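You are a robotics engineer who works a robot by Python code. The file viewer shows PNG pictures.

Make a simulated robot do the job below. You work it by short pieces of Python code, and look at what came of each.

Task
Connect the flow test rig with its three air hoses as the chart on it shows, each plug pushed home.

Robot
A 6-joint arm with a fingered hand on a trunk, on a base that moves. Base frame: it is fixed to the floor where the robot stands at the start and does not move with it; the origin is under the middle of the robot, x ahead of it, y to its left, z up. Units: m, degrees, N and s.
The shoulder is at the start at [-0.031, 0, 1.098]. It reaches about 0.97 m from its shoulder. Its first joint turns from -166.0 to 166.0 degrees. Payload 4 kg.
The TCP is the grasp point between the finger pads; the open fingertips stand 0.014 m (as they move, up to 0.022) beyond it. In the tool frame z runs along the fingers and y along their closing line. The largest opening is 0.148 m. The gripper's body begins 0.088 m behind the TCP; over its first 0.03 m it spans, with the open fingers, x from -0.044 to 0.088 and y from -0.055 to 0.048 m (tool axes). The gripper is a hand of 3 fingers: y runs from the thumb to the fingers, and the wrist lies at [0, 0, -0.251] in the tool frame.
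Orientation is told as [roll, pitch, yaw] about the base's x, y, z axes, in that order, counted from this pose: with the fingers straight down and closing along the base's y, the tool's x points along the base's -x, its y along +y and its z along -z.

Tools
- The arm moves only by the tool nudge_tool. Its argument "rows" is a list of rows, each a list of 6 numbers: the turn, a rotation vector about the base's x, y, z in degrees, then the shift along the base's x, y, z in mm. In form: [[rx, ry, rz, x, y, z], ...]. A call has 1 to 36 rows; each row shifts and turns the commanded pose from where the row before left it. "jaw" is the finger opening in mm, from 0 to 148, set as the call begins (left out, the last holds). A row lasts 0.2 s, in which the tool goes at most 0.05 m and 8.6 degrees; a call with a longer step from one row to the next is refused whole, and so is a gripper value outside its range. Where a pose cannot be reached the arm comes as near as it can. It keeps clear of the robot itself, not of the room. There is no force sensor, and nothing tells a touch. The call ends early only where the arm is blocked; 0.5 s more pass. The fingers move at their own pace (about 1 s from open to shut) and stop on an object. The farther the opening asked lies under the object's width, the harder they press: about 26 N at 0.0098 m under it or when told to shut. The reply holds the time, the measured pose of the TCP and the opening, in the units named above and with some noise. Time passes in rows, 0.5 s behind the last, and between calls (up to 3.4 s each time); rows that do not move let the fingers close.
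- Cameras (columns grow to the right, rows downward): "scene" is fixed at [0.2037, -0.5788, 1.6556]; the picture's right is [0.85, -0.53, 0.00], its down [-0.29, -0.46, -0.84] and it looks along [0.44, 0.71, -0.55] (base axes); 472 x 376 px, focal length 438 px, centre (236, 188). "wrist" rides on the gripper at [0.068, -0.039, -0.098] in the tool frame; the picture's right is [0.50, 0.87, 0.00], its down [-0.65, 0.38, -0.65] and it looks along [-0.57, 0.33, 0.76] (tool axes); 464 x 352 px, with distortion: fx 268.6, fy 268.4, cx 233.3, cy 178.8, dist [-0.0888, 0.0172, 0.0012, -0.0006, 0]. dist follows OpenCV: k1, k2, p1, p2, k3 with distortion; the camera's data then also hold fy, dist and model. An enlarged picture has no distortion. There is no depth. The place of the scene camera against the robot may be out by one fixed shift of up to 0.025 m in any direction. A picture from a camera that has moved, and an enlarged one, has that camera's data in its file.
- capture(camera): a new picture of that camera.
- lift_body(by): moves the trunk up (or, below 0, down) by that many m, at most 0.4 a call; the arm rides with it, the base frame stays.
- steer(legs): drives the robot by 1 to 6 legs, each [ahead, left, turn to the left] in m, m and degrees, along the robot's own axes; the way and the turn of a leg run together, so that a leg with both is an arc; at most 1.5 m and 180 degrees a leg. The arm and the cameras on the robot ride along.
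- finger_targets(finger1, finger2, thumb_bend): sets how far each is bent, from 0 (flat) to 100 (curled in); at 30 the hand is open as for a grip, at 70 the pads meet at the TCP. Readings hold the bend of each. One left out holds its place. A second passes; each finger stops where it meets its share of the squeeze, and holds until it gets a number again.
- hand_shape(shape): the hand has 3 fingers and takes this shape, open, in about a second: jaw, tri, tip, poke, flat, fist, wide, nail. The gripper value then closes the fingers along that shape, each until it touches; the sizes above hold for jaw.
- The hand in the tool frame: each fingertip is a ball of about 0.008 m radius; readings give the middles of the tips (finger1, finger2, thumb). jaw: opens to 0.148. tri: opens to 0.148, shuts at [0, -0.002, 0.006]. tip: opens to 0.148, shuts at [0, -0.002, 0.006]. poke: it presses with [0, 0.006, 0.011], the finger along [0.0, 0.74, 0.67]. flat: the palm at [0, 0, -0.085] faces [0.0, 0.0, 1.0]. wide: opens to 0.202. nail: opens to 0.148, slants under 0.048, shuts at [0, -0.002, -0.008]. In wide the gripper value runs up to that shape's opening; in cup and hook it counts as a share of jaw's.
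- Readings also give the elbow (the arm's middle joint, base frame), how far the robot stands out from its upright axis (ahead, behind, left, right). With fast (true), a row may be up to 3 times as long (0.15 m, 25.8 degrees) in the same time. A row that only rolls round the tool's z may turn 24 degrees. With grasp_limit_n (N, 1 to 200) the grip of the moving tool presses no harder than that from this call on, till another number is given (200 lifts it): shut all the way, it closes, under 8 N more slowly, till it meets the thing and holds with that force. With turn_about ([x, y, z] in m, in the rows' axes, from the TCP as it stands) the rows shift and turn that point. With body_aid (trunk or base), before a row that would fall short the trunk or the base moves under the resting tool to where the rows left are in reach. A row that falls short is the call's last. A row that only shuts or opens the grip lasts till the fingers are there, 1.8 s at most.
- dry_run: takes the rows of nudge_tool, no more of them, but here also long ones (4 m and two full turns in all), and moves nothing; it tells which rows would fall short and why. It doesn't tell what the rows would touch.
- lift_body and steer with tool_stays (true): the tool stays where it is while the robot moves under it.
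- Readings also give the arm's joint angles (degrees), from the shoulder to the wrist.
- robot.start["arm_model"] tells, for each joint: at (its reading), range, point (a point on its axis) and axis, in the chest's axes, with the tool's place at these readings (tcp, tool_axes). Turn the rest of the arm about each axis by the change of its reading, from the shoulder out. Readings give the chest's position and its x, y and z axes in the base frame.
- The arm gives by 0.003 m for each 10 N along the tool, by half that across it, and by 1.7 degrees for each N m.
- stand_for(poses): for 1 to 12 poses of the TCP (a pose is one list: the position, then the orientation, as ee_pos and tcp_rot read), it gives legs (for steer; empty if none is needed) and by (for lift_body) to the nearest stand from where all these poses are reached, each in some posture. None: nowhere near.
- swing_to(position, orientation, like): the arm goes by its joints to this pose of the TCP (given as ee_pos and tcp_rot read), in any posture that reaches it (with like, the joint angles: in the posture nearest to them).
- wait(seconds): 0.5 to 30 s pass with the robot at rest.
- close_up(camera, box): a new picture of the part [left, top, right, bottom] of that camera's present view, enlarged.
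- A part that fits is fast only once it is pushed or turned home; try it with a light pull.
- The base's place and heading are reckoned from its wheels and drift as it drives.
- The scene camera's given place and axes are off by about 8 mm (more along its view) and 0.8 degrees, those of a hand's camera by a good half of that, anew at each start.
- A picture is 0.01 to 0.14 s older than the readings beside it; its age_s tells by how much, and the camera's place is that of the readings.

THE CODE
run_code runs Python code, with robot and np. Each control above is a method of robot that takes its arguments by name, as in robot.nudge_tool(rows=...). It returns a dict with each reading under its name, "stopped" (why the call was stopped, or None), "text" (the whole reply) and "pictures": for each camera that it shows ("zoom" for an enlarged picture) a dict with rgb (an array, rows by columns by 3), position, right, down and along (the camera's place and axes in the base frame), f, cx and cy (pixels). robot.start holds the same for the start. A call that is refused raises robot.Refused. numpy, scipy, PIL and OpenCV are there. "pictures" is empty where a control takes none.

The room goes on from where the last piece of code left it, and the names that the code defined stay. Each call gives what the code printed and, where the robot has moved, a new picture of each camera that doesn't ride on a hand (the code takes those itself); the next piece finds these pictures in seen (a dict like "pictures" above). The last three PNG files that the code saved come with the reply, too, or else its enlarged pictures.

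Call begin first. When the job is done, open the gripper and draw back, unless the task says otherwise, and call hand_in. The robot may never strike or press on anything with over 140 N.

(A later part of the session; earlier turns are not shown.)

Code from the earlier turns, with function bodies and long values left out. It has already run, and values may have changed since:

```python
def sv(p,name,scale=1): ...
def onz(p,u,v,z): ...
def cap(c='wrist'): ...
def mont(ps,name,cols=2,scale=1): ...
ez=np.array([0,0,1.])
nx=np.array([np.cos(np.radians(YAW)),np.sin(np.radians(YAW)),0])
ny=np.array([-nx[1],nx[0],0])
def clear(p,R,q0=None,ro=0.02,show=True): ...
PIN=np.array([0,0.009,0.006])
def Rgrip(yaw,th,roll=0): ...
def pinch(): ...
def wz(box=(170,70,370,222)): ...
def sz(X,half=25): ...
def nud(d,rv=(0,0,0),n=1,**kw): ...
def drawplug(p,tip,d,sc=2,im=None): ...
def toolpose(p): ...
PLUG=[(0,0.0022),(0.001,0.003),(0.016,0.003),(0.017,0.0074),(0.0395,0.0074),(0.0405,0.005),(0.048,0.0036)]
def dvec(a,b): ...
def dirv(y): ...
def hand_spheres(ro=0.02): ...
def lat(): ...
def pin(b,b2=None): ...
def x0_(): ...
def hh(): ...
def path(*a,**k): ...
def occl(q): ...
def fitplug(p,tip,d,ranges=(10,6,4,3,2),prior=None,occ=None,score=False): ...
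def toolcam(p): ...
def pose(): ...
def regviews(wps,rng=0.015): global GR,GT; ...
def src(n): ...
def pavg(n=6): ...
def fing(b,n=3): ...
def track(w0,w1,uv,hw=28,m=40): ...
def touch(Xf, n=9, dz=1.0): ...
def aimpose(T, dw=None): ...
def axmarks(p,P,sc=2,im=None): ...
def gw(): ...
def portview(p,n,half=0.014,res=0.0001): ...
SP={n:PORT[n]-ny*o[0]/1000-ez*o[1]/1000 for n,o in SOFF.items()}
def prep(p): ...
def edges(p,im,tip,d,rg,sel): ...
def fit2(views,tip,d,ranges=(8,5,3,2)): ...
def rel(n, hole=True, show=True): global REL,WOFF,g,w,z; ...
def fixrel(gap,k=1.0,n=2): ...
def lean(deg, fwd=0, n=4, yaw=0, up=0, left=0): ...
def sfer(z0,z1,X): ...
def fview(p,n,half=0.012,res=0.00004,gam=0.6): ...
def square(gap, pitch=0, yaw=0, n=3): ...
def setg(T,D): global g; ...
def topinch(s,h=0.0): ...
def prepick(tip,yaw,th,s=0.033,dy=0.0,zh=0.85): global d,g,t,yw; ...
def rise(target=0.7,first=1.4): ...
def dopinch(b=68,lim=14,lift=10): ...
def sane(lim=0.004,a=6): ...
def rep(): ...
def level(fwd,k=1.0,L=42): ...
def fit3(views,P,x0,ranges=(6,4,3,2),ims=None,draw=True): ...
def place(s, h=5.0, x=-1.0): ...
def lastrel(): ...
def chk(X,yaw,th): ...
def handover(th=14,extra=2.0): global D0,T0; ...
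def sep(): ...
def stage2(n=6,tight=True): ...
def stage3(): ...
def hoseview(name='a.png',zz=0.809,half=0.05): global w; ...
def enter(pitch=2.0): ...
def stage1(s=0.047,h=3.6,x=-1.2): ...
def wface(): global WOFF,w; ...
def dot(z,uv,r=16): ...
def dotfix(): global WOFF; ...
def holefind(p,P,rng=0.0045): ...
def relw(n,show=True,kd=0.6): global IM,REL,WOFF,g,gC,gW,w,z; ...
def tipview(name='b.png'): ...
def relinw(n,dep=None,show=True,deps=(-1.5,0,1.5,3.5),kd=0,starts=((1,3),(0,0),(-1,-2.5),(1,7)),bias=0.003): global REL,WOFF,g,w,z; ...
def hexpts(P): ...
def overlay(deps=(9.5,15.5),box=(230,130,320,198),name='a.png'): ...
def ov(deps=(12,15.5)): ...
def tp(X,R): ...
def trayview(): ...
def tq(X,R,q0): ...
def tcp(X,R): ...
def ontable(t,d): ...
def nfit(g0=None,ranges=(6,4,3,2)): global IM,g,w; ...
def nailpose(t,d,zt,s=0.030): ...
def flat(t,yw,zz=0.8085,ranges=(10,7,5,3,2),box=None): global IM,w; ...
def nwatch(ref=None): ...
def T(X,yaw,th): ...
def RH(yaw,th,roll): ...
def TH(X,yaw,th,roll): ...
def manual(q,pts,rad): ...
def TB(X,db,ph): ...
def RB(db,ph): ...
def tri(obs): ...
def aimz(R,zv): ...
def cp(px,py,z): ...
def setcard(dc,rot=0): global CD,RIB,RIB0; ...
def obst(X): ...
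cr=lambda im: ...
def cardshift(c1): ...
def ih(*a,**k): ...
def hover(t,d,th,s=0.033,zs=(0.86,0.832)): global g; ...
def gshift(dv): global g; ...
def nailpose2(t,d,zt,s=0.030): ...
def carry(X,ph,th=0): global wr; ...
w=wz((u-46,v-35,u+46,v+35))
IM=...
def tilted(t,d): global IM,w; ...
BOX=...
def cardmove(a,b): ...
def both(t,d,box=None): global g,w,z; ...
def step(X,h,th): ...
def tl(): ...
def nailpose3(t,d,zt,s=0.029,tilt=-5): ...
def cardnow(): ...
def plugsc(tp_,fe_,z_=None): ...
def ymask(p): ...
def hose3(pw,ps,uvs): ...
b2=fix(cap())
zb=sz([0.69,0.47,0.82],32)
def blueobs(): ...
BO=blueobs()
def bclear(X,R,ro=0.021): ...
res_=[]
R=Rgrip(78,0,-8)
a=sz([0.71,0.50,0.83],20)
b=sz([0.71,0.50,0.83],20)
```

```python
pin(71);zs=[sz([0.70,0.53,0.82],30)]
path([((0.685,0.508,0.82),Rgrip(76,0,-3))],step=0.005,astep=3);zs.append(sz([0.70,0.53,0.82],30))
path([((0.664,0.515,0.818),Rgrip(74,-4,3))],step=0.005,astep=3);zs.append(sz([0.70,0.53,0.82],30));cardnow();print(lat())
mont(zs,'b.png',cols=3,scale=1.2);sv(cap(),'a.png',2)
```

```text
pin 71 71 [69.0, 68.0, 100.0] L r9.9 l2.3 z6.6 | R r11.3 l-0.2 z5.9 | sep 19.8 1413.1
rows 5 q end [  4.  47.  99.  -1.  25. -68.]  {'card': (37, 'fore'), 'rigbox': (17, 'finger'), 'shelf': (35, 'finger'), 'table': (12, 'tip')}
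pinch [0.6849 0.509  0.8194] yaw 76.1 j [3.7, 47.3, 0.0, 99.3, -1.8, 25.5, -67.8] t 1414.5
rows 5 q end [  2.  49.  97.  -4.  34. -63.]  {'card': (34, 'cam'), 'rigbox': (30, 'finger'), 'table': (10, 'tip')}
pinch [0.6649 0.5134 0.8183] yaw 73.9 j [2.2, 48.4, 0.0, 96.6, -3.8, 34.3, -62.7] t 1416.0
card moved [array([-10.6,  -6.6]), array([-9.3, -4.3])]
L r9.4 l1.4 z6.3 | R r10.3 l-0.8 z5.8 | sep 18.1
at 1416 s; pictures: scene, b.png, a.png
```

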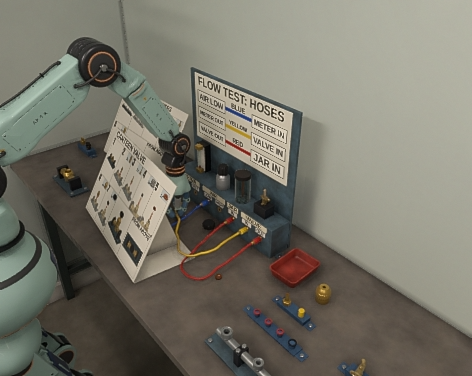

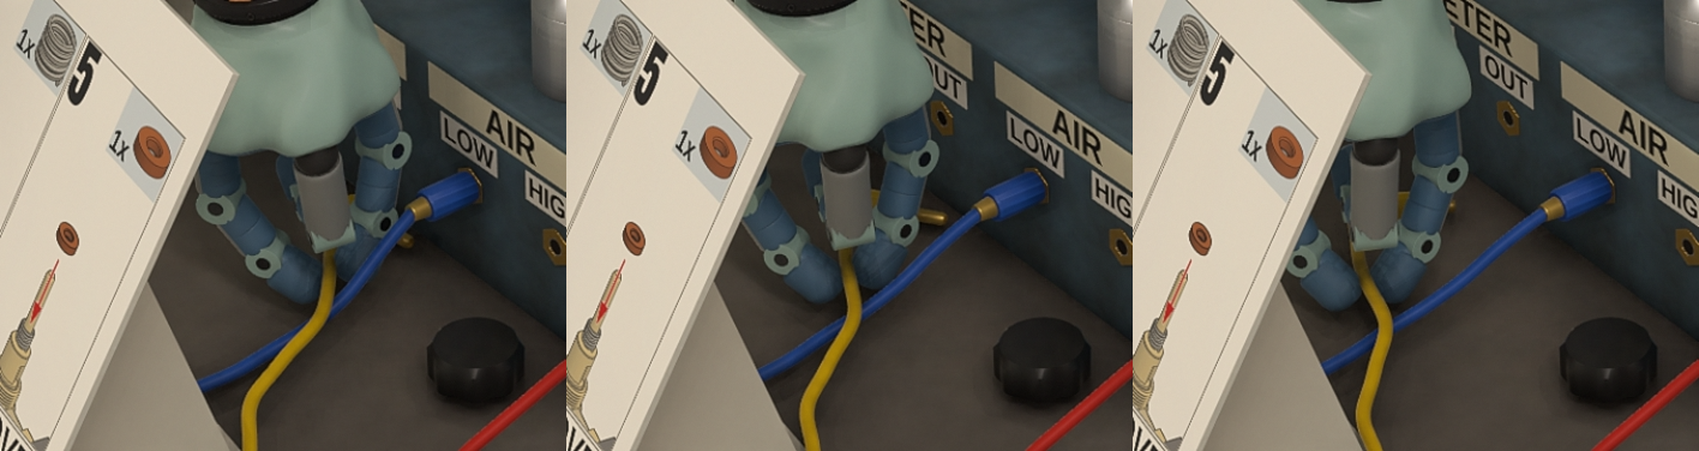

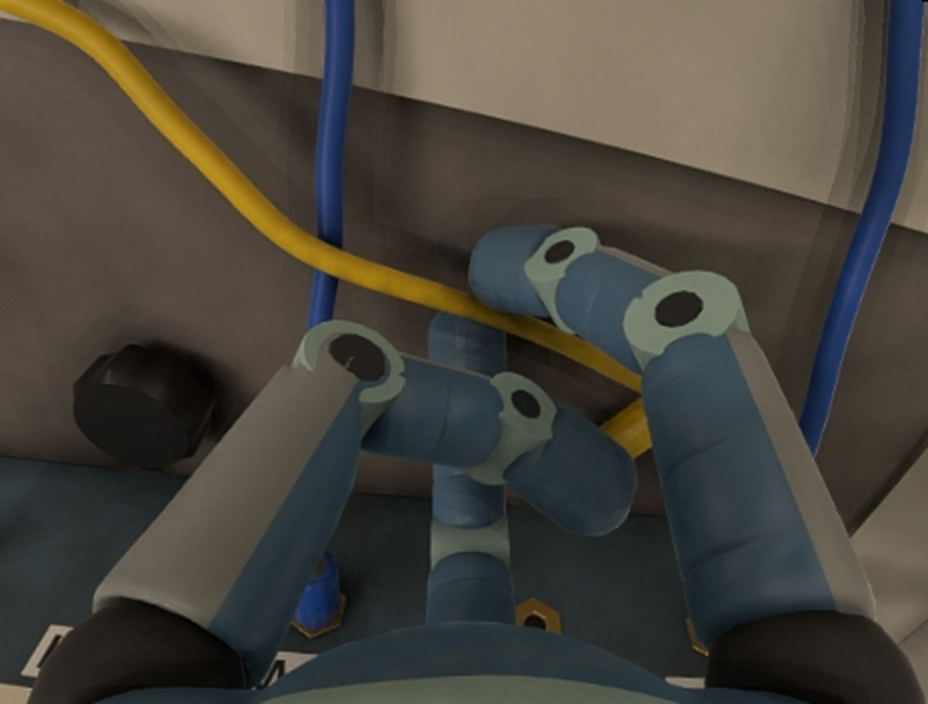

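```python
path([((0.660,0.497,0.82),Rgrip(70,-4,3))],step=0.004,astep=3);a=sz([0.70,0.53,0.82],30)
path([((0.657,0.485,0.822),Rgrip(66,-4,3))],step=0.004,astep=3);b=sz([0.70,0.53,0.82],30);cardnow();print(lat())
mont([a,b],'b.png',scale=1.5);sv(cap(),'a.png',2)
```

```text
rows 5 q end [  4.  48.  98.  -3.  34. -61.]  {'card': (28, 'cam'), 'rigbox': (40, 'finger'), 'table': (11, 'tip')}
pinch [0.6599 0.4971 0.8195] yaw 70.1 j [4.0, 47.7, 0.0, 98.3, -3.2, 33.4, -61.2] t 1417.4
rows 4 q end [  5.  47.  99.  -3.  33. -59.]  {'card': (23, 'cam'), 'table': (13, 'tip')}
pinch [0.6577 0.4852 0.8242] yaw 66.1 j [5.5, 47.0, 0.0, 99.2, -2.5, 33.1, -59.1] t 1418.7
card moved [array([-12. ,  -6.8]), array([-10.4,  -3.3])]
L r9.4 l1.4 z6.3 | R r10.3 l-0.8 z5.8 | sep 18.1
at 1419 s; pictures: scene, b.png, a.png
```

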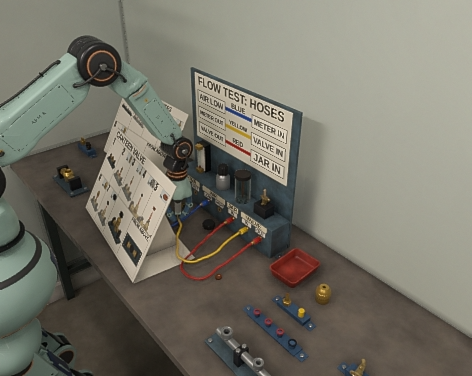

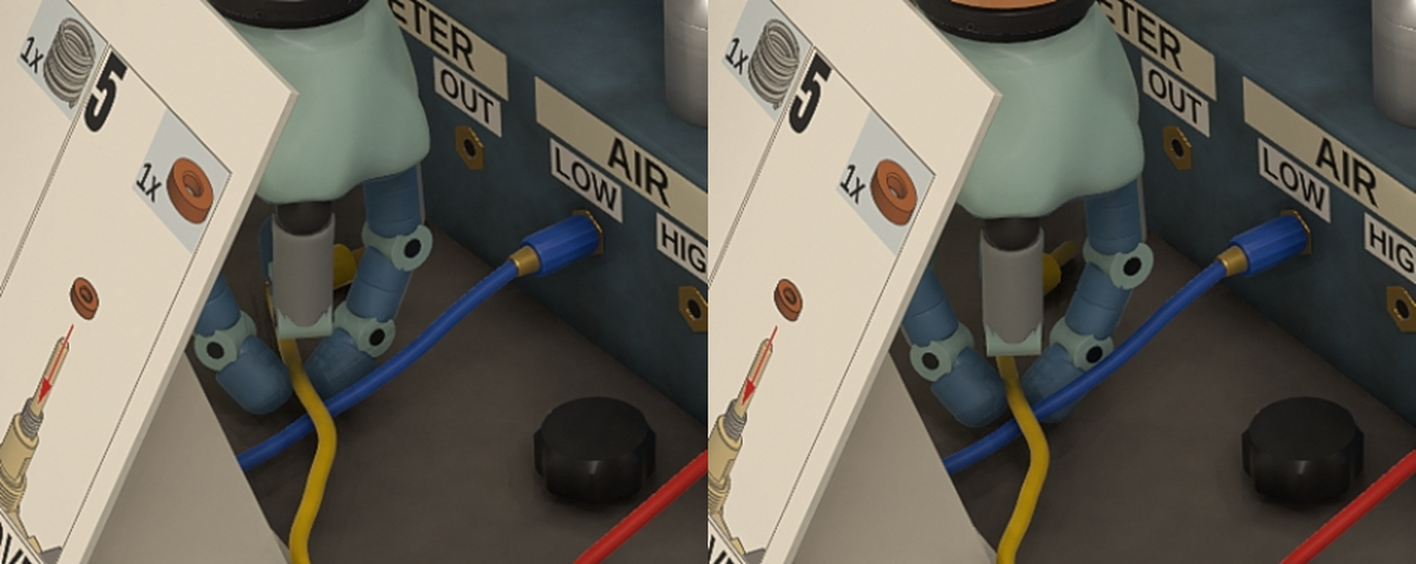

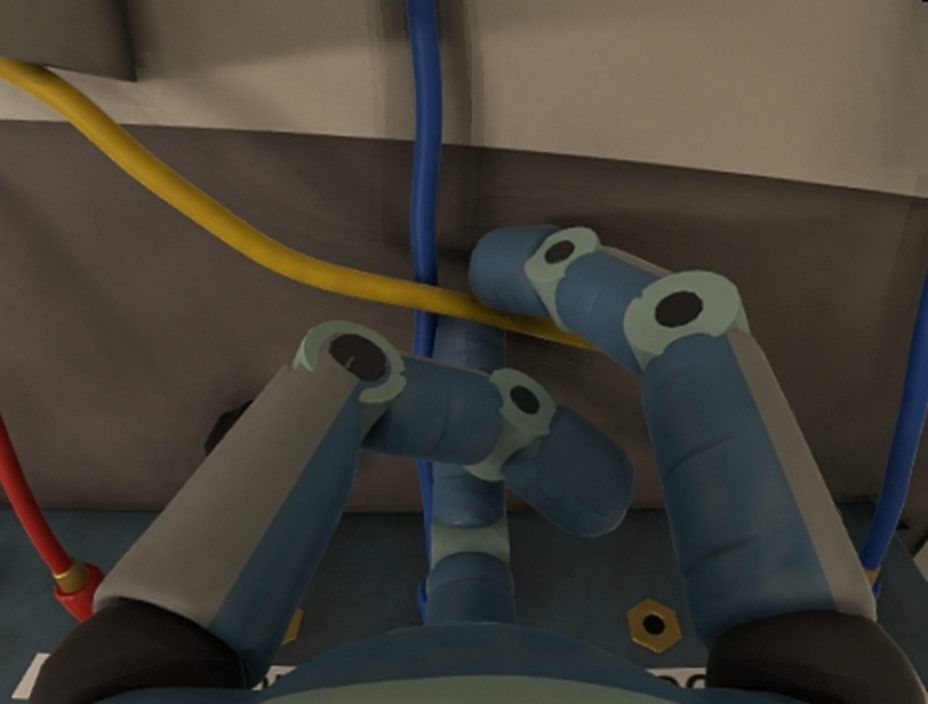

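```python
pin(67.5);pin(64.5);nud([0,0,30],n=5);a=sz([0.70,0.53,0.82],30)
path([((0.675,0.50,0.885),Rgrip(30,0))],step=0.01,astep=5);b=sz([0.70,0.53,0.82],30);cardnow()
mont([a,b],'b.png',scale=1.5);sv(cap(),'a.png',2)
```

```text
pin 67.5 67.5 [67.0, 67.0, 100.0] L r13.2 l1.0 z6.0 | R r14.2 l-0.7 z6.0 | sep 24.6 1419.8
pin 64.5 64.5 [64.0, 64.0, 100.0] L r19.7 l-0.1 z5.8 | R r20.3 l-0.5 z5.0 | sep 34.8 1421.0
rows 8 q end [  5.  39. 102.   1.  34. -25.]  {'card': (6, 'cam')}
pinch [0.6755 0.5006 0.8845] yaw 29.9 j [4.5, 39.0, 0.0, 101.7, 0.9, 34.2, -24.8] t 1424.4
card moved [array([-12.2,  -7.1]), array([-10.5,  -3.3])]
at 1424 s; pictures: scene, b.png, a.png
```

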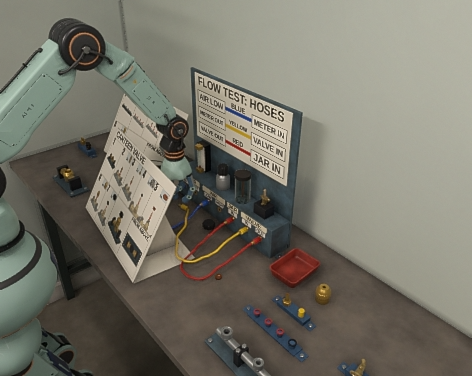

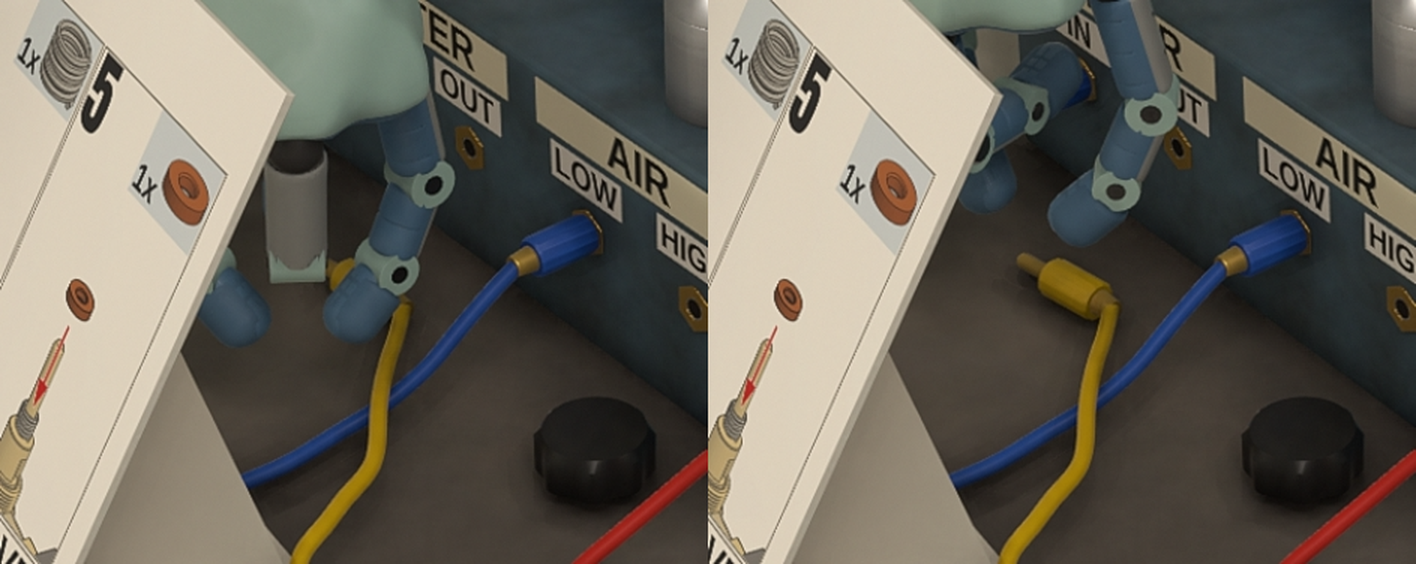

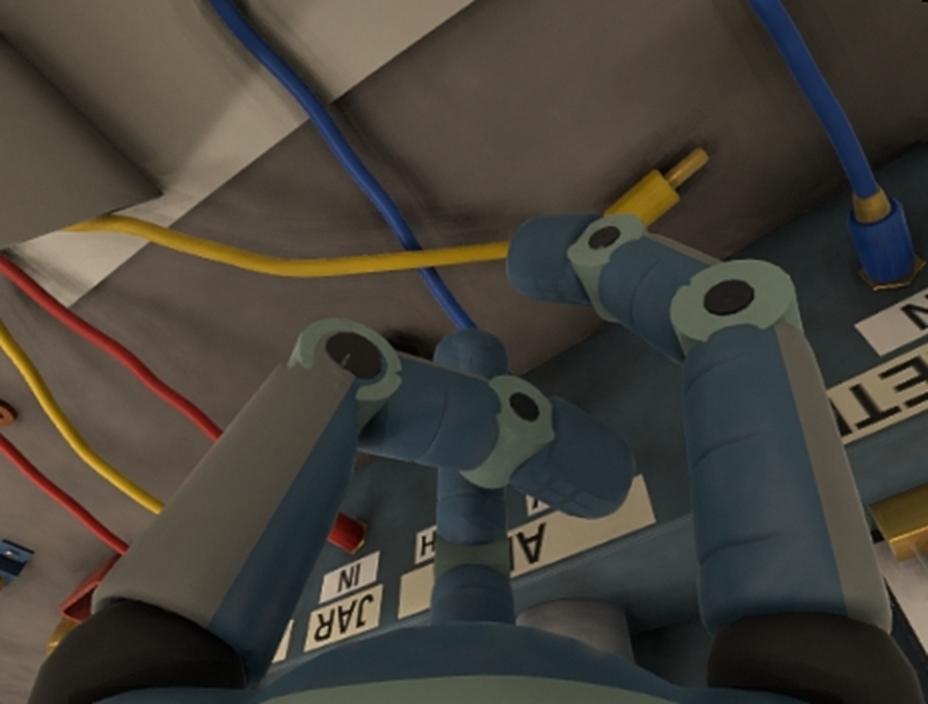

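```python
setcard([-0.009,0.009,0])
z_=sz([0.70,0.53,0.82],30);tp0=onz(z_,(1020-708)/1.5,260/1.5,0.807);fe=onz(z_,(1113-708)/1.5,302/1.5,0.807);yw=np.degrees(np.arctan2(*(tp0-fe)[1::-1]));print(tp0,fe,yw)
t,d,im=plugsc(tp0,yw,sz((tp0+fe)/2,14));sv({'rgb':im},'a.png');yw=np.degrees(np.arctan2(d[1],d[0]))
X=t-0.031*d;X[2]=0.8105;print(X)
for th in (6,9,12,15):
    for ro_ in (0,-4):
        print(th,ro_,np.round(np.array(bclear(X,Rgrip(yw,th,ro_)))*1e3,1),end=' ');R=Rgrip(yw,th,ro_);clear(X-R@PIN,R,ro=0.021)
```

```text
[0.7006 0.5673 0.807 ] [0.7178 0.5266 0.807 ] 112.92096197745856
plug tip [0.7016 0.5681 0.8065] yaw 106.4 score 41
[0.7104 0.5384 0.8105]
6 0 [12.8 13.7 -5.9] q [   4.   53.   87.   11.   36. -109.] ok {'rigbox': (-6, 'finger'), 'shelf': (12, 'finger'), 'table': (3, 'tip')}
6 -4 [13.5 13.5 -2.5] q [   4.   52.   91.   14.   30. -113.] ok {'card': (52, 'fore'), 'rib': (57, 'cam'), 'rigbox': (-2, 'finger'), 'shelf': (16, 'finger'), 'table': (2, 'tip')}
9 0 [10.6 11.3 -6.2] q [   5.   54.   86.   16.   38. -114.] ok {'rigbox': (-6, 'finger'), 'shelf': (12, 'finger'), 'table': (3, 'tip')}
9 -4 [11.3 11.1 -2.8] q [   6.   52.   90.   20.   32. -119.] ok {'card': (54, 'fore'), 'rib': (53, 'cam'), 'rigbox': (-3, 'finger'), 'shelf': (15, 'finger'), 'table': (2, 'tip')}
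12 0 [ 8.5  9.1 -6.5] q [   7.   55.   85.   20.   40. -119.] ok {'rib': (57, 'cam'), 'rigbox': (-7, 'finger'), 'shelf': (11, 'finger'), 'table': (3, 'tip')}
12 -4 [ 9.4  8.8 -3.1] q [   7.   53.   89.   25.   34. -124.] ok {'card': (55, 'fore'), 'rib': (50, 'cam'), 'rigbox': (-3, 'finger'), 'shelf': (15, 'finger'), 'table': (2, 'tip')}
15 0 [ 4.8  6.4 -6.9] q [   8.   55.   84.   24.   42. -123.] ok {'rib': (55, 'cam'), 'rigbox': (-7, 'finger'), 'shelf': (11, 'finger'), 'table': (3, 'tip')}
15 -4 [ 6.   6.7 -3.4] q [   8.   54.   88.   29.   36. -129.] ok {'card': (56, 'fore'), 'rib': (48, 'cam'), 'rigbox': (-3, 'finger'), 'shelf': (15, 'finger'), 'table': (2, 'tip')}
at 1424 s; pictures: a.png
```

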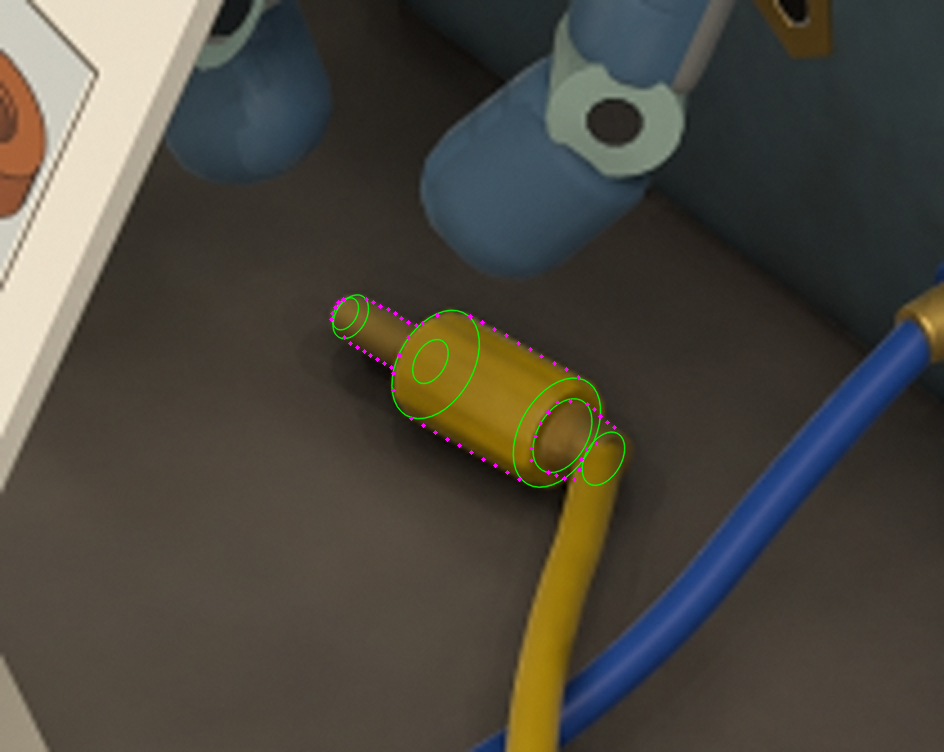

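```python
Xv=SP['VI']-0.0232*nx+0.0035*ny+0.0042*ez;print('VI final',np.round(np.array(bclear(Xv,Rgrip(8.3,13),ro=0.011))*1e3,1))
for h in (114,118,122):
    for ro_ in (-2,-5):
        print(h,ro_,np.round(np.array(bclear(X-[0.001,0,0],Rgrip(h,12,ro_)))*1e3,1),end=' ');R=Rgrip(h,12,ro_);clear(X-R@PIN,R,ro=0.021)
```

```text
VI final [136.3 136.3   3.1]
114 -2 [ 8.1  9.8 -1.9] q [   7.   55.   85.   20.   39. -127.] ok {'rib': (60, 'cam'), 'rigbox': (-3, 'finger'), 'shelf': (15, 'palm'), 'table': (3, 'tip')}
114 -5 [8.2 9.4 0.7] q [   7.   53.   88.   24.   35. -132.] ok {'card': (58, 'fore'), 'rib': (54, 'cam'), 'rigbox': (0, 'finger'), 'shelf': (18, 'finger'), 'table': (2, 'tip')}
118 -2 [ 8.1 10.3 -0.5] q [   7.   55.   84.   19.   41. -130.] ok {'rigbox': (-2, 'finger'), 'shelf': (13, 'palm'), 'panel': (60, 'wrist'), 'table': (3, 'tip')}
118 -5 [7.8 9.7 2. ] q [   7.   54.   87.   23.   37. -135.] ok {'rib': (59, 'cam'), 'rigbox': (1, 'finger'), 'shelf': (19, 'palm'), 'table': (2, 'tip')}
122 -2 [ 7.8 11.2  1. ] q [   7.   56.   83.   18.   42. -133.] ok {'rigbox': (0, 'finger'), 'shelf': (10, 'palm'), 'panel': (56, 'wrist'), 'table': (3, 'tip')}
122 -5 [ 7.7 10.2  3.4] q [   7.   54.   86.   22.   38. -138.] ok {'rigbox': (2, 'finger'), 'shelf': (16, 'palm'), 'table': (2, 'tip')}
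at 1424 s; pictures: none, as the robot has not moved
```

```python
fing(63.5)
RP=Rgrip(120,12,-5)
path([((0.688,0.53,0.87),Rgrip(35,0)),((0.69,0.535,0.865),Rgrip(100,4,0)),((0.703,0.538,0.85),RP),((0.704,0.538,0.83),RP)],step=0.01,astep=5)
t,d,yw=flat(t,yw,zz=0.8075,box=(170,70,340,199));sv({'rgb':IM},'a.png');sv(sz([0.72,0.55,0.83],22),'b.png',2)
```

```text
pin 63.5 63.5 [63.0, 63.0, 100.0] L r21.4 l-0.7 z6.0 | R r21.2 l-0.3 z5.6 | sep 36.7 1425.2
rows 26 q end [   7.   51.   89.   23.   38. -136.]  {'card': (18, 'cam'), 'rigbox': (8, 'finger'), 'shelf': (24, 'palm'), 'table': (21, 'tip')}
pinch [0.7039 0.5372 0.8296] yaw -240.4 j [7.5, 51.5, 0.0, 88.5, 22.9, 39.0, -135.8] t 1430.9
tip [0.7017 0.5707 0.8075] yaw 108.1 score 47 in hand [-7.5  7.7 29. ]
at 1431 s; pictures: scene, a.png, b.png
```

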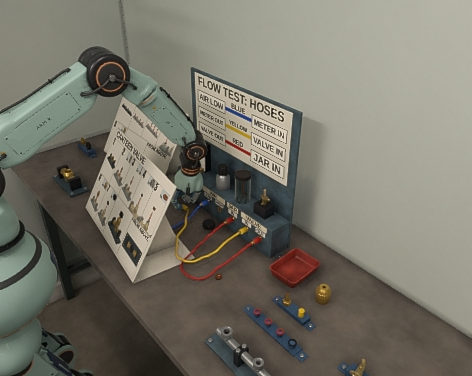

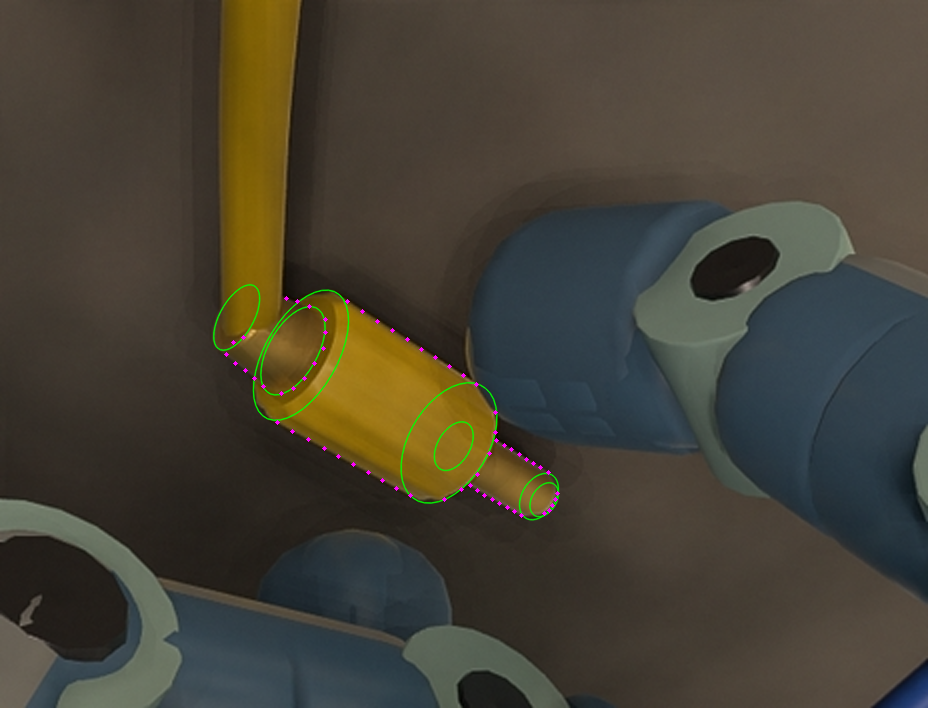

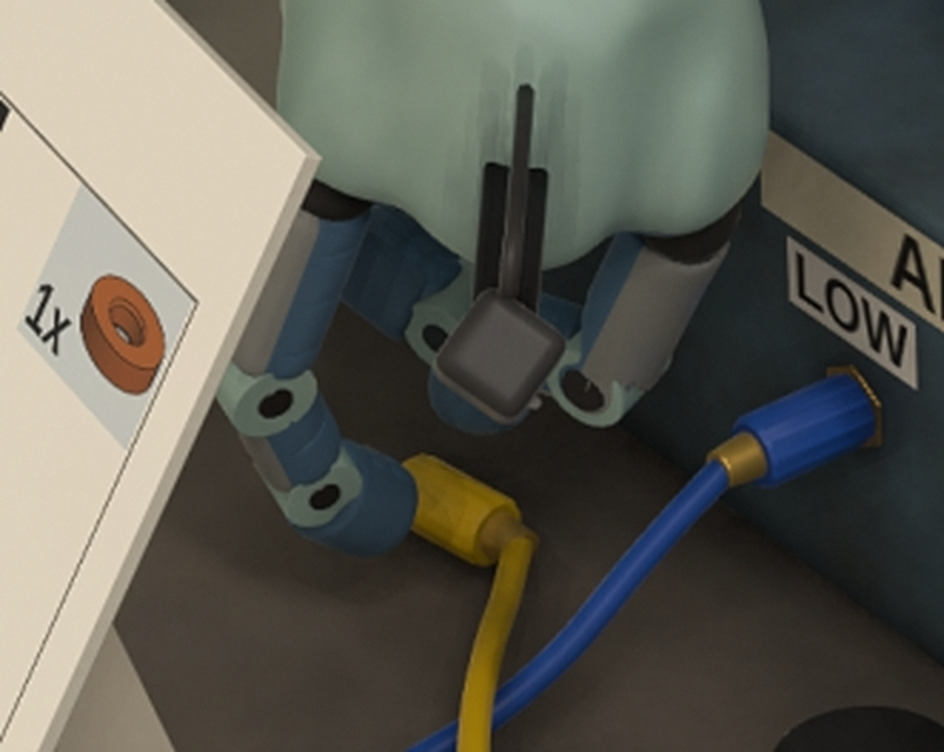

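```python
X=t-0.032*d+[-0.0012,0,0];print(X,np.round(np.array(bclear([X[0],X[1],0.812],RP,ro=0.021))*1e3,1))
path([((X[0],X[1],0.827),RP)],step=0.004);print(lat())
path([((X[0],X[1],0.8155),RP)],step=0.004);print(lat())
t,d,yw=flat(t,yw,zz=0.8075,box=BOX);sv({'rgb':IM},'a.png');sv(sz([0.72,0.55,0.83],22),'b.png',2)
p,R=toolpose(w);g=(R.T@(t-p),R.T@d);print(((R.T@(t-0.032*d-p)-PIN)*1e3).round(1),hh())
```

```text
[0.7105 0.5403 0.8075] [ 9.6 12.   1.3]
rows 2 q end [   7.   52.   87.   22.   39. -135.]  {'rigbox': (2, 'finger'), 'shelf': (17, 'palm'), 'table': (18, 'tip')}
pinch [0.7093 0.5412 0.8273] yaw -239.9 j [7.0, 52.2, 0.0, 87.3, 22.2, 38.7, -135.1] t 1431.8
L r21.4 l-0.7 z6.0 | R r21.2 l-0.3 z5.6 | sep 36.7
rows 3 q end [   7.   54.   87.   23.   38. -136.]  {'rigbox': (2, 'finger'), 'shelf': (17, 'palm'), 'table': (7, 'tip')}
pinch [0.7115 0.5407 0.8148] yaw -239.9 j [7.0, 53.6, 0.0, 86.6, 22.6, 37.9, -135.7] t 1432.8
L r21.4 l-0.7 z6.0 | R r21.2 l-0.3 z5.6 | sep 36.7
tip [0.702  0.5691 0.8075] yaw 107.1 score 40 in hand [ 0.3 11.1 12.8]
[ 1.2 -1.7  5.8] h 6.6 s 29.9
at 1433 s; pictures: scene, a.png, b.png
```

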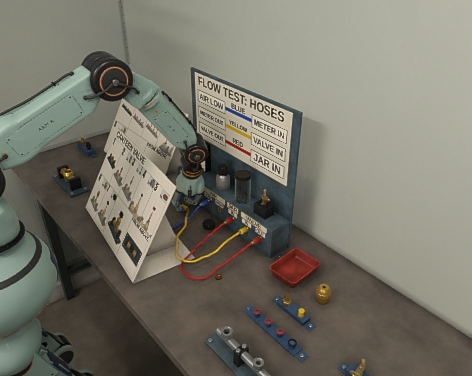

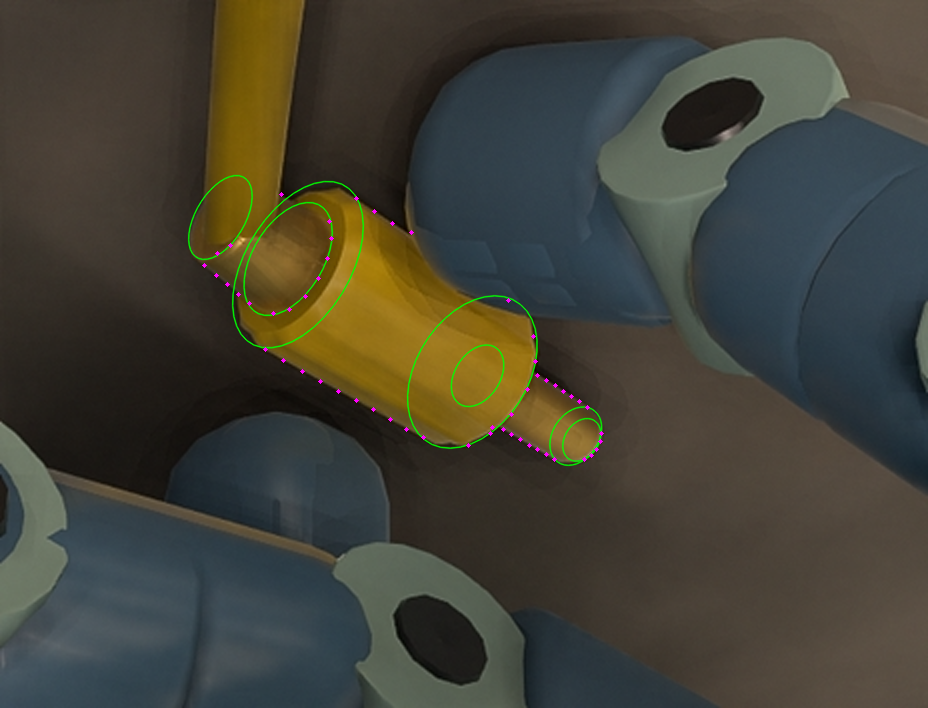

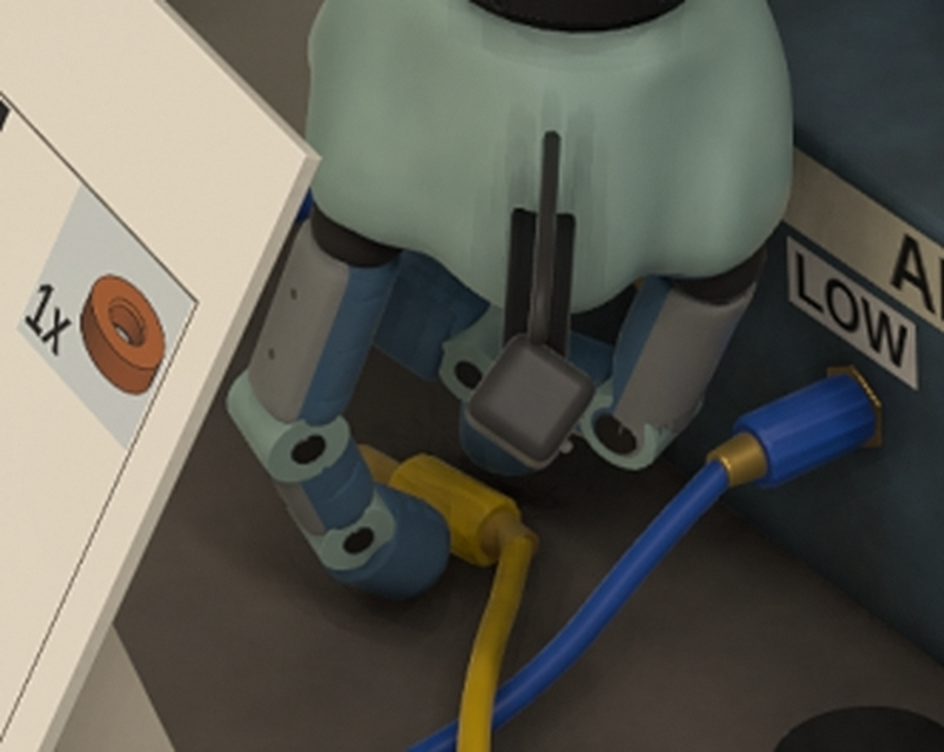

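```python
p,R=pose();v=R@np.array([1.5,-1.5,0]);v[2]=-1.5;gshift(v)
touch(t-0.030*d+[0,0,0.007],n=6,dz=1.1)
t,d,yw=flat(t,yw,zz=0.8075,box=BOX);sv({'rgb':IM},'a.png');sv(sz([0.715,0.54,0.82],14),'b.png',2)
p,R=toolpose(w);g=(R.T@(t-p),R.T@d);print(((R.T@(t-0.032*d-p)-PIN)*1e3).round(1),hh(),lat())
```

```text
step 0 moved 2.26 side -1.14 sc 0.98 [0.7095 0.5373 0.8131]
  step 1 moved 1.14 side -0.16 sc 0.98 [0.7107 0.537  0.8105]
  step 2 moved -0.01 side 0.00 sc 1.00 [0.7106 0.537  0.8106]
tip [0.7014 0.5687 0.8075] yaw 107.1 score 37 in hand [-1.4 13.1  9.5]
[-0.5  0.3  2.6] h 2.6 s 32.3 L r20.9 l1.1 z6.2 | R r21.2 l-0.3 z5.6 | sep 37.1
at 1435 s; pictures: scene, a.png, b.png
```

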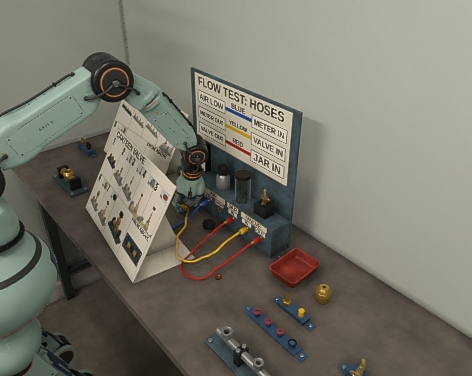

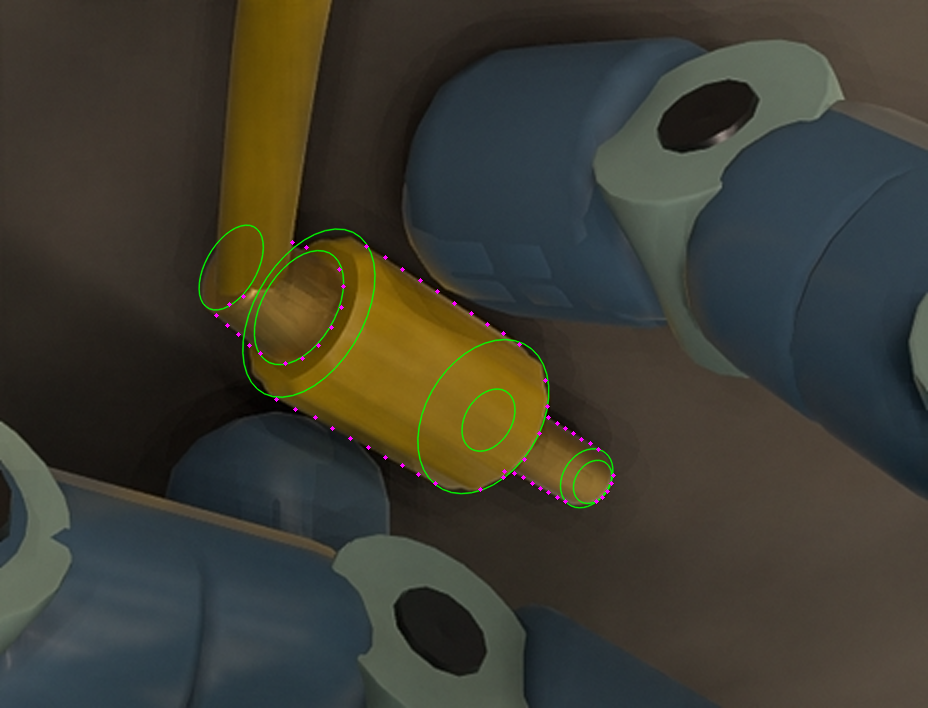

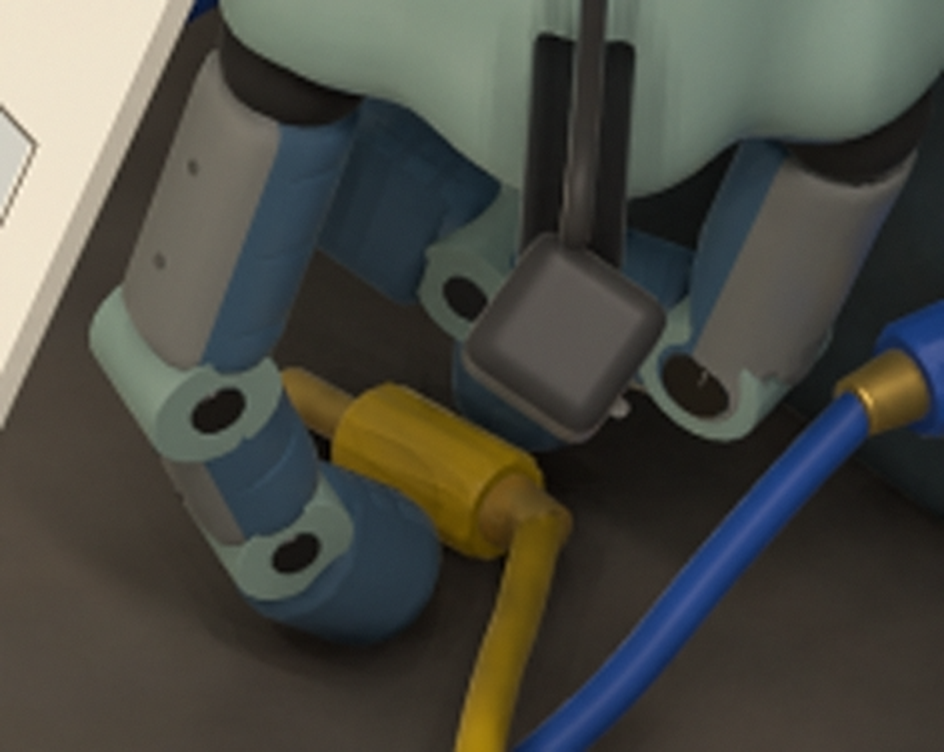

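```python
print(pinch(),hh(),lat(),sep())
```

```text
[0.7108 0.5377 0.8113] h 2.6 s 32.3 L r20.9 l1.1 z6.2 | R r21.2 l-0.3 z5.6 | sep 37.1 37.113474641967976
at 1435 s; pictures: none, as the robot has not moved
```

```python
nud([0,0,1.2])
pin(65.5);pin(68)
im=ih(g0=(np.array([0.001,0.036,0.015]),dvec(0,np.radians(11))))
print(hh(),lat(),pinch())
```

```text
pin 65.5 65.5 [64.0, 66.0, 99.0] L r17.9 l0.0 z5.6 | R r15.7 l1.1 z5.1 | sep 28.6 1437.0
pin 68 68 [66.0, 66.0, 100.0] L r14.6 l0.7 z6.3 | R r12.6 l-0.7 z7.3 | sep 24.3 1438.3
tip [ 8.7 37.6 10.7] yaw 15.2 th -4.0 from tip 29.4 axis-pin [1.  0.2 6.8] score 16
h 6.2 s 32.0 L r14.6 l0.7 z6.3 | R r12.6 l-0.7 z7.3 | sep 24.3 [0.7091 0.538  0.8132]
at 1438 s; pictures: scene, 3085_zoom.png
```

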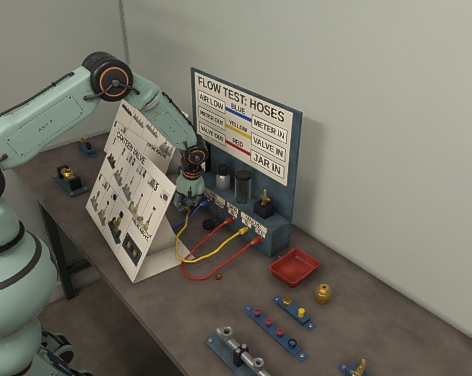

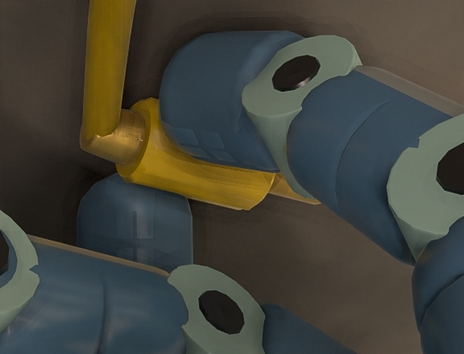

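```python
g_bad=g
res=[]
for yw_ in (-10,0,10):
  for th_ in (4,11,18):
    for s_ in (0.030,0.036):
        d_=dvec(np.radians(yw_),np.radians(th_));t_=PIN+np.array([0,0,0.003])+s_*d_
        q=toolcam(w);occ=occl(q)
        t1,d1,im1,e=fitplug(q,t_,d_,ranges=(7,5,3,2),prior=lambda t,d:np.array([((t-d*((t-PIN)@d))[0]-x0_())/0.0012]),occ=occ)
        res.append((e,t1,d1,im1))
res.sort(key=lambda r:-r[0])
for e,t1,d1,im1 in res[:6]:
    s_=(t1-PIN)@d1;print(round(e),'yaw %.1f th %.1f s %.1f'%(np.degrees(np.arctan2(d1[0],d1[1])),np.degrees(np.arcsin(d1[2])),s_*1e3),((t1-d1*s_-PIN)*1e3).round(1))
sv({'rgb':res[0][3]},'a.png');z=sz([0.71,0.545,0.81],22);sv(z,'b.png',2)
print(w['rgb'].mean(),PIN)
```

```text
11 yaw -19.8 th 33.9 s 29.6 [ 0.9 -0.2  0.7]
11 yaw -15.7 th 27.2 s 37.1 [-1.4 -2.6  4.1]
11 yaw 8.4 th 13.4 s 35.7 [ 0.6 -1.   3.6]
11 yaw -5.1 th 9.1 s 31.3 [-0.6 -0.9  5.4]
11 yaw -6.8 th 12.3 s 29.0 [ 0.9 -0.4  2.1]
10 yaw -8.1 th 33.6 s 34.6 [ 0.6 -1.7  2.6]
64.69947115072408 [0.    0.009 0.006]
at 1438 s; pictures: a.png, b.png
```

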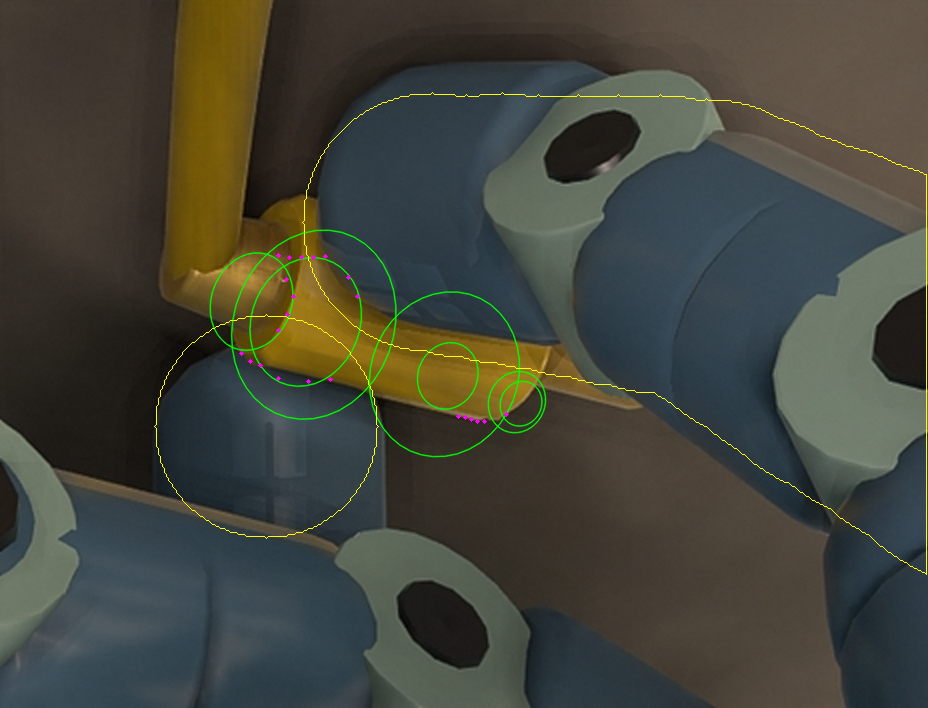

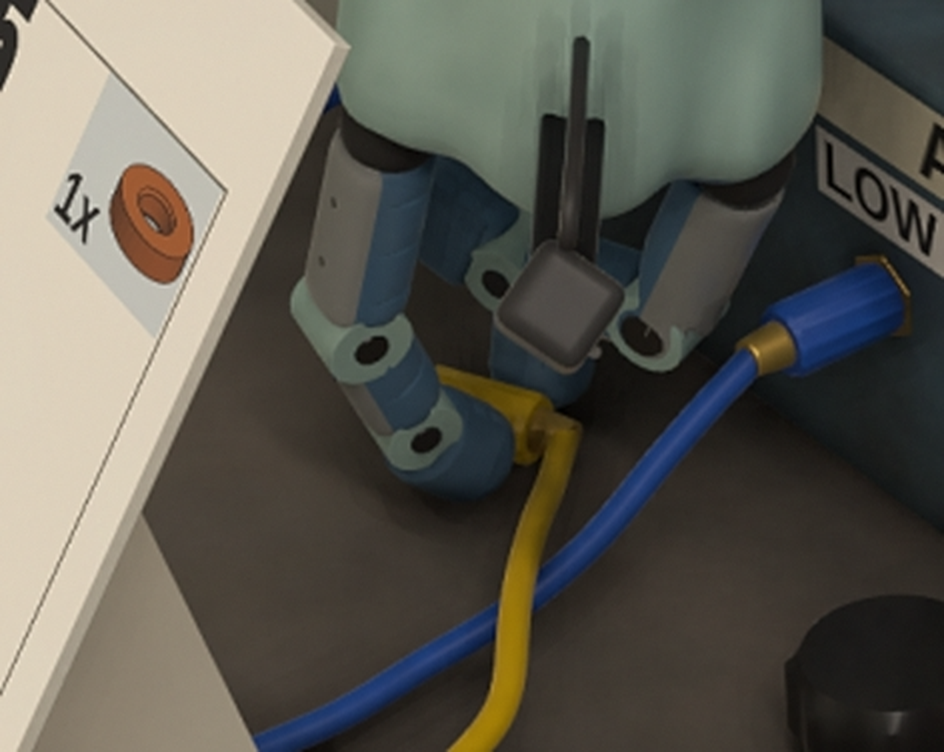

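```python
sv(w,'a.png',2)
```

```text
at 1438 s; pictures: a.png
```

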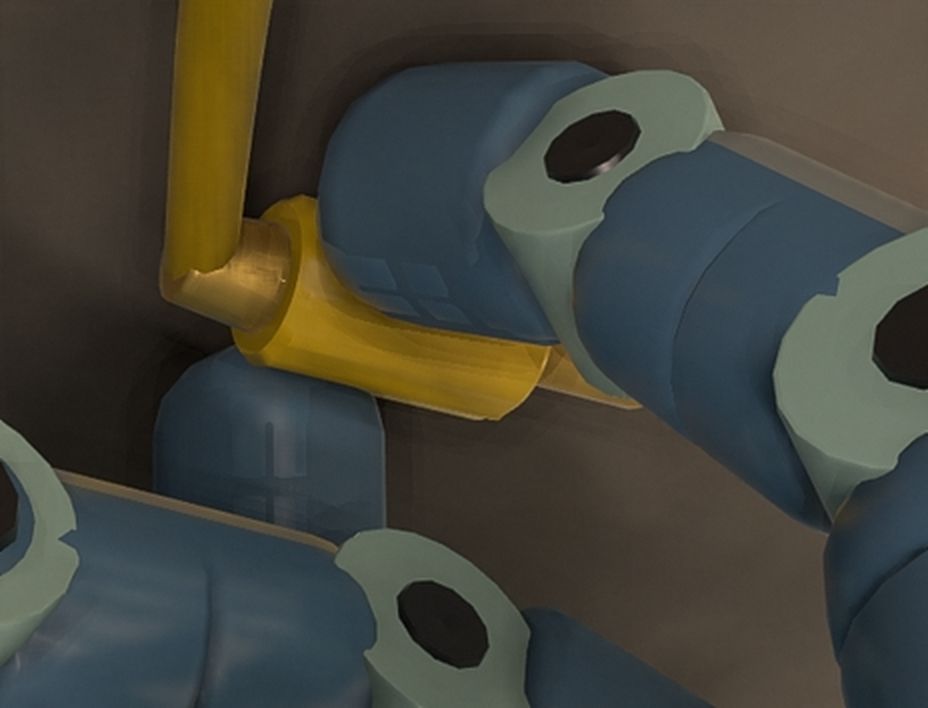

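```python
q=toolcam(w);p,R=toolpose(w)
for uv in [(275,280),(200,265),(505,335),(635,368)]:
    X=onz(w,uv[0]/2,uv[1]/2,0.8075);print(uv,X.round(4),((R.T@(X-p)-PIN)*1e3).round(1))
for uv in [(540,428),(565,432),(445,385)]:
    print(uv,onz(z,uv[0]/2,uv[1]/2,0.8075).round(4))
print(p+R@PIN,pinch())
```

```text
(275, 280) [0.714  0.5308 0.8075] [ 0.5 -9.3  4.3]
(200, 265) [0.7182 0.5257 0.8075] [ -0.5 -15.7   3. ]
(505, 335) [0.7006 0.5488 0.8075] [ 3.1 12.5  8.7]
(635, 368) [0.6923 0.5603 0.8075] [ 4.5 26.3 11.5]
(540, 428) [0.715  0.5254 0.8075]
(565, 432) [0.7186 0.5216 0.8075]
(445, 385) [0.7055 0.548  0.8075]
[0.7099 0.5379 0.8136] [0.7091 0.538  0.8132]
at 1438 s; pictures: none, as the robot has not moved
```

```python
print(PLUG)
t_=np.array([0.6915,0.5625,0.8075]);d_=dirv(126)
occ=occl(q)
res=[]
for dz in (0,0.0015,0.003):
  for k in (-0.002,0,0.002):
    r=(t_-w['position']);r/=np.linalg.norm(r)
    tt=t_+k*d_+r*dz/r[2]
    t1,d1,im1,e=fitplug(q,R.T@(tt-p),R.T@d_,ranges=(7,5,3,2),prior=lambda t,d:np.array([((t-d*((t-PIN)@d))[0]-x0_())/0.002]))
    res.append((e,t1,d1,im1))
res.sort(key=lambda r:-r[0])
for e,t1,d1,im1 in res[:6]:
    s_=(t1-PIN)@d1;print(round(e),'yaw %.1f th %.1f s %.1f'%(np.degrees(np.arctan2(d1[0],d1[1])),np.degrees(np.arcsin(d1[2])),s_*1e3),((t1-d1*s_-PIN)*1e3).round(1),(p+R@t1).round(4),(R@d1).round(3))
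sv({'rgb':res[0][3]},'a.png');sv({'rgb':drawplug(z,p+R@res[0][1],R@res[0][2])},'b.png');print(x0_())
```

```text
[(0, 0.0022), (0.001, 0.003), (0.016, 0.003), (0.017, 0.0074), (0.0395, 0.0074), (0.0405, 0.005), (0.048, 0.0036)]
24 yaw 5.5 th 10.4 s 31.7 [ 0.6 -1.3  6.7] [0.6913 0.5638 0.8074] [-0.583  0.813  0.019]
22 yaw 4.9 th 11.4 s 33.2 [-0.2 -1.6  7.8] [0.6916 0.5656 0.8058] [-0.573  0.819  0.002]
22 yaw 4.9 th 11.5 s 33.2 [-0.2 -1.6  7.8] [0.6917 0.5656 0.8058] [-0.572  0.82   0.   ]
22 yaw 5.1 th 11.3 s 33.3 [-0.5 -1.6  8.1] [0.6916 0.5659 0.8056] [-0.576  0.818  0.004]
21 yaw 12.5 th -0.3 s 30.0 [-2.6  0.6 12.1] [0.691  0.5637 0.8078] [-0.681  0.708  0.188]
21 yaw 12.4 th -0.1 s 30.0 [-2.5  0.6 11.9] [0.6909 0.5636 0.8079] [-0.68   0.709  0.187]
0.0008500000000000001
at 1438 s; pictures: a.png, b.png
```

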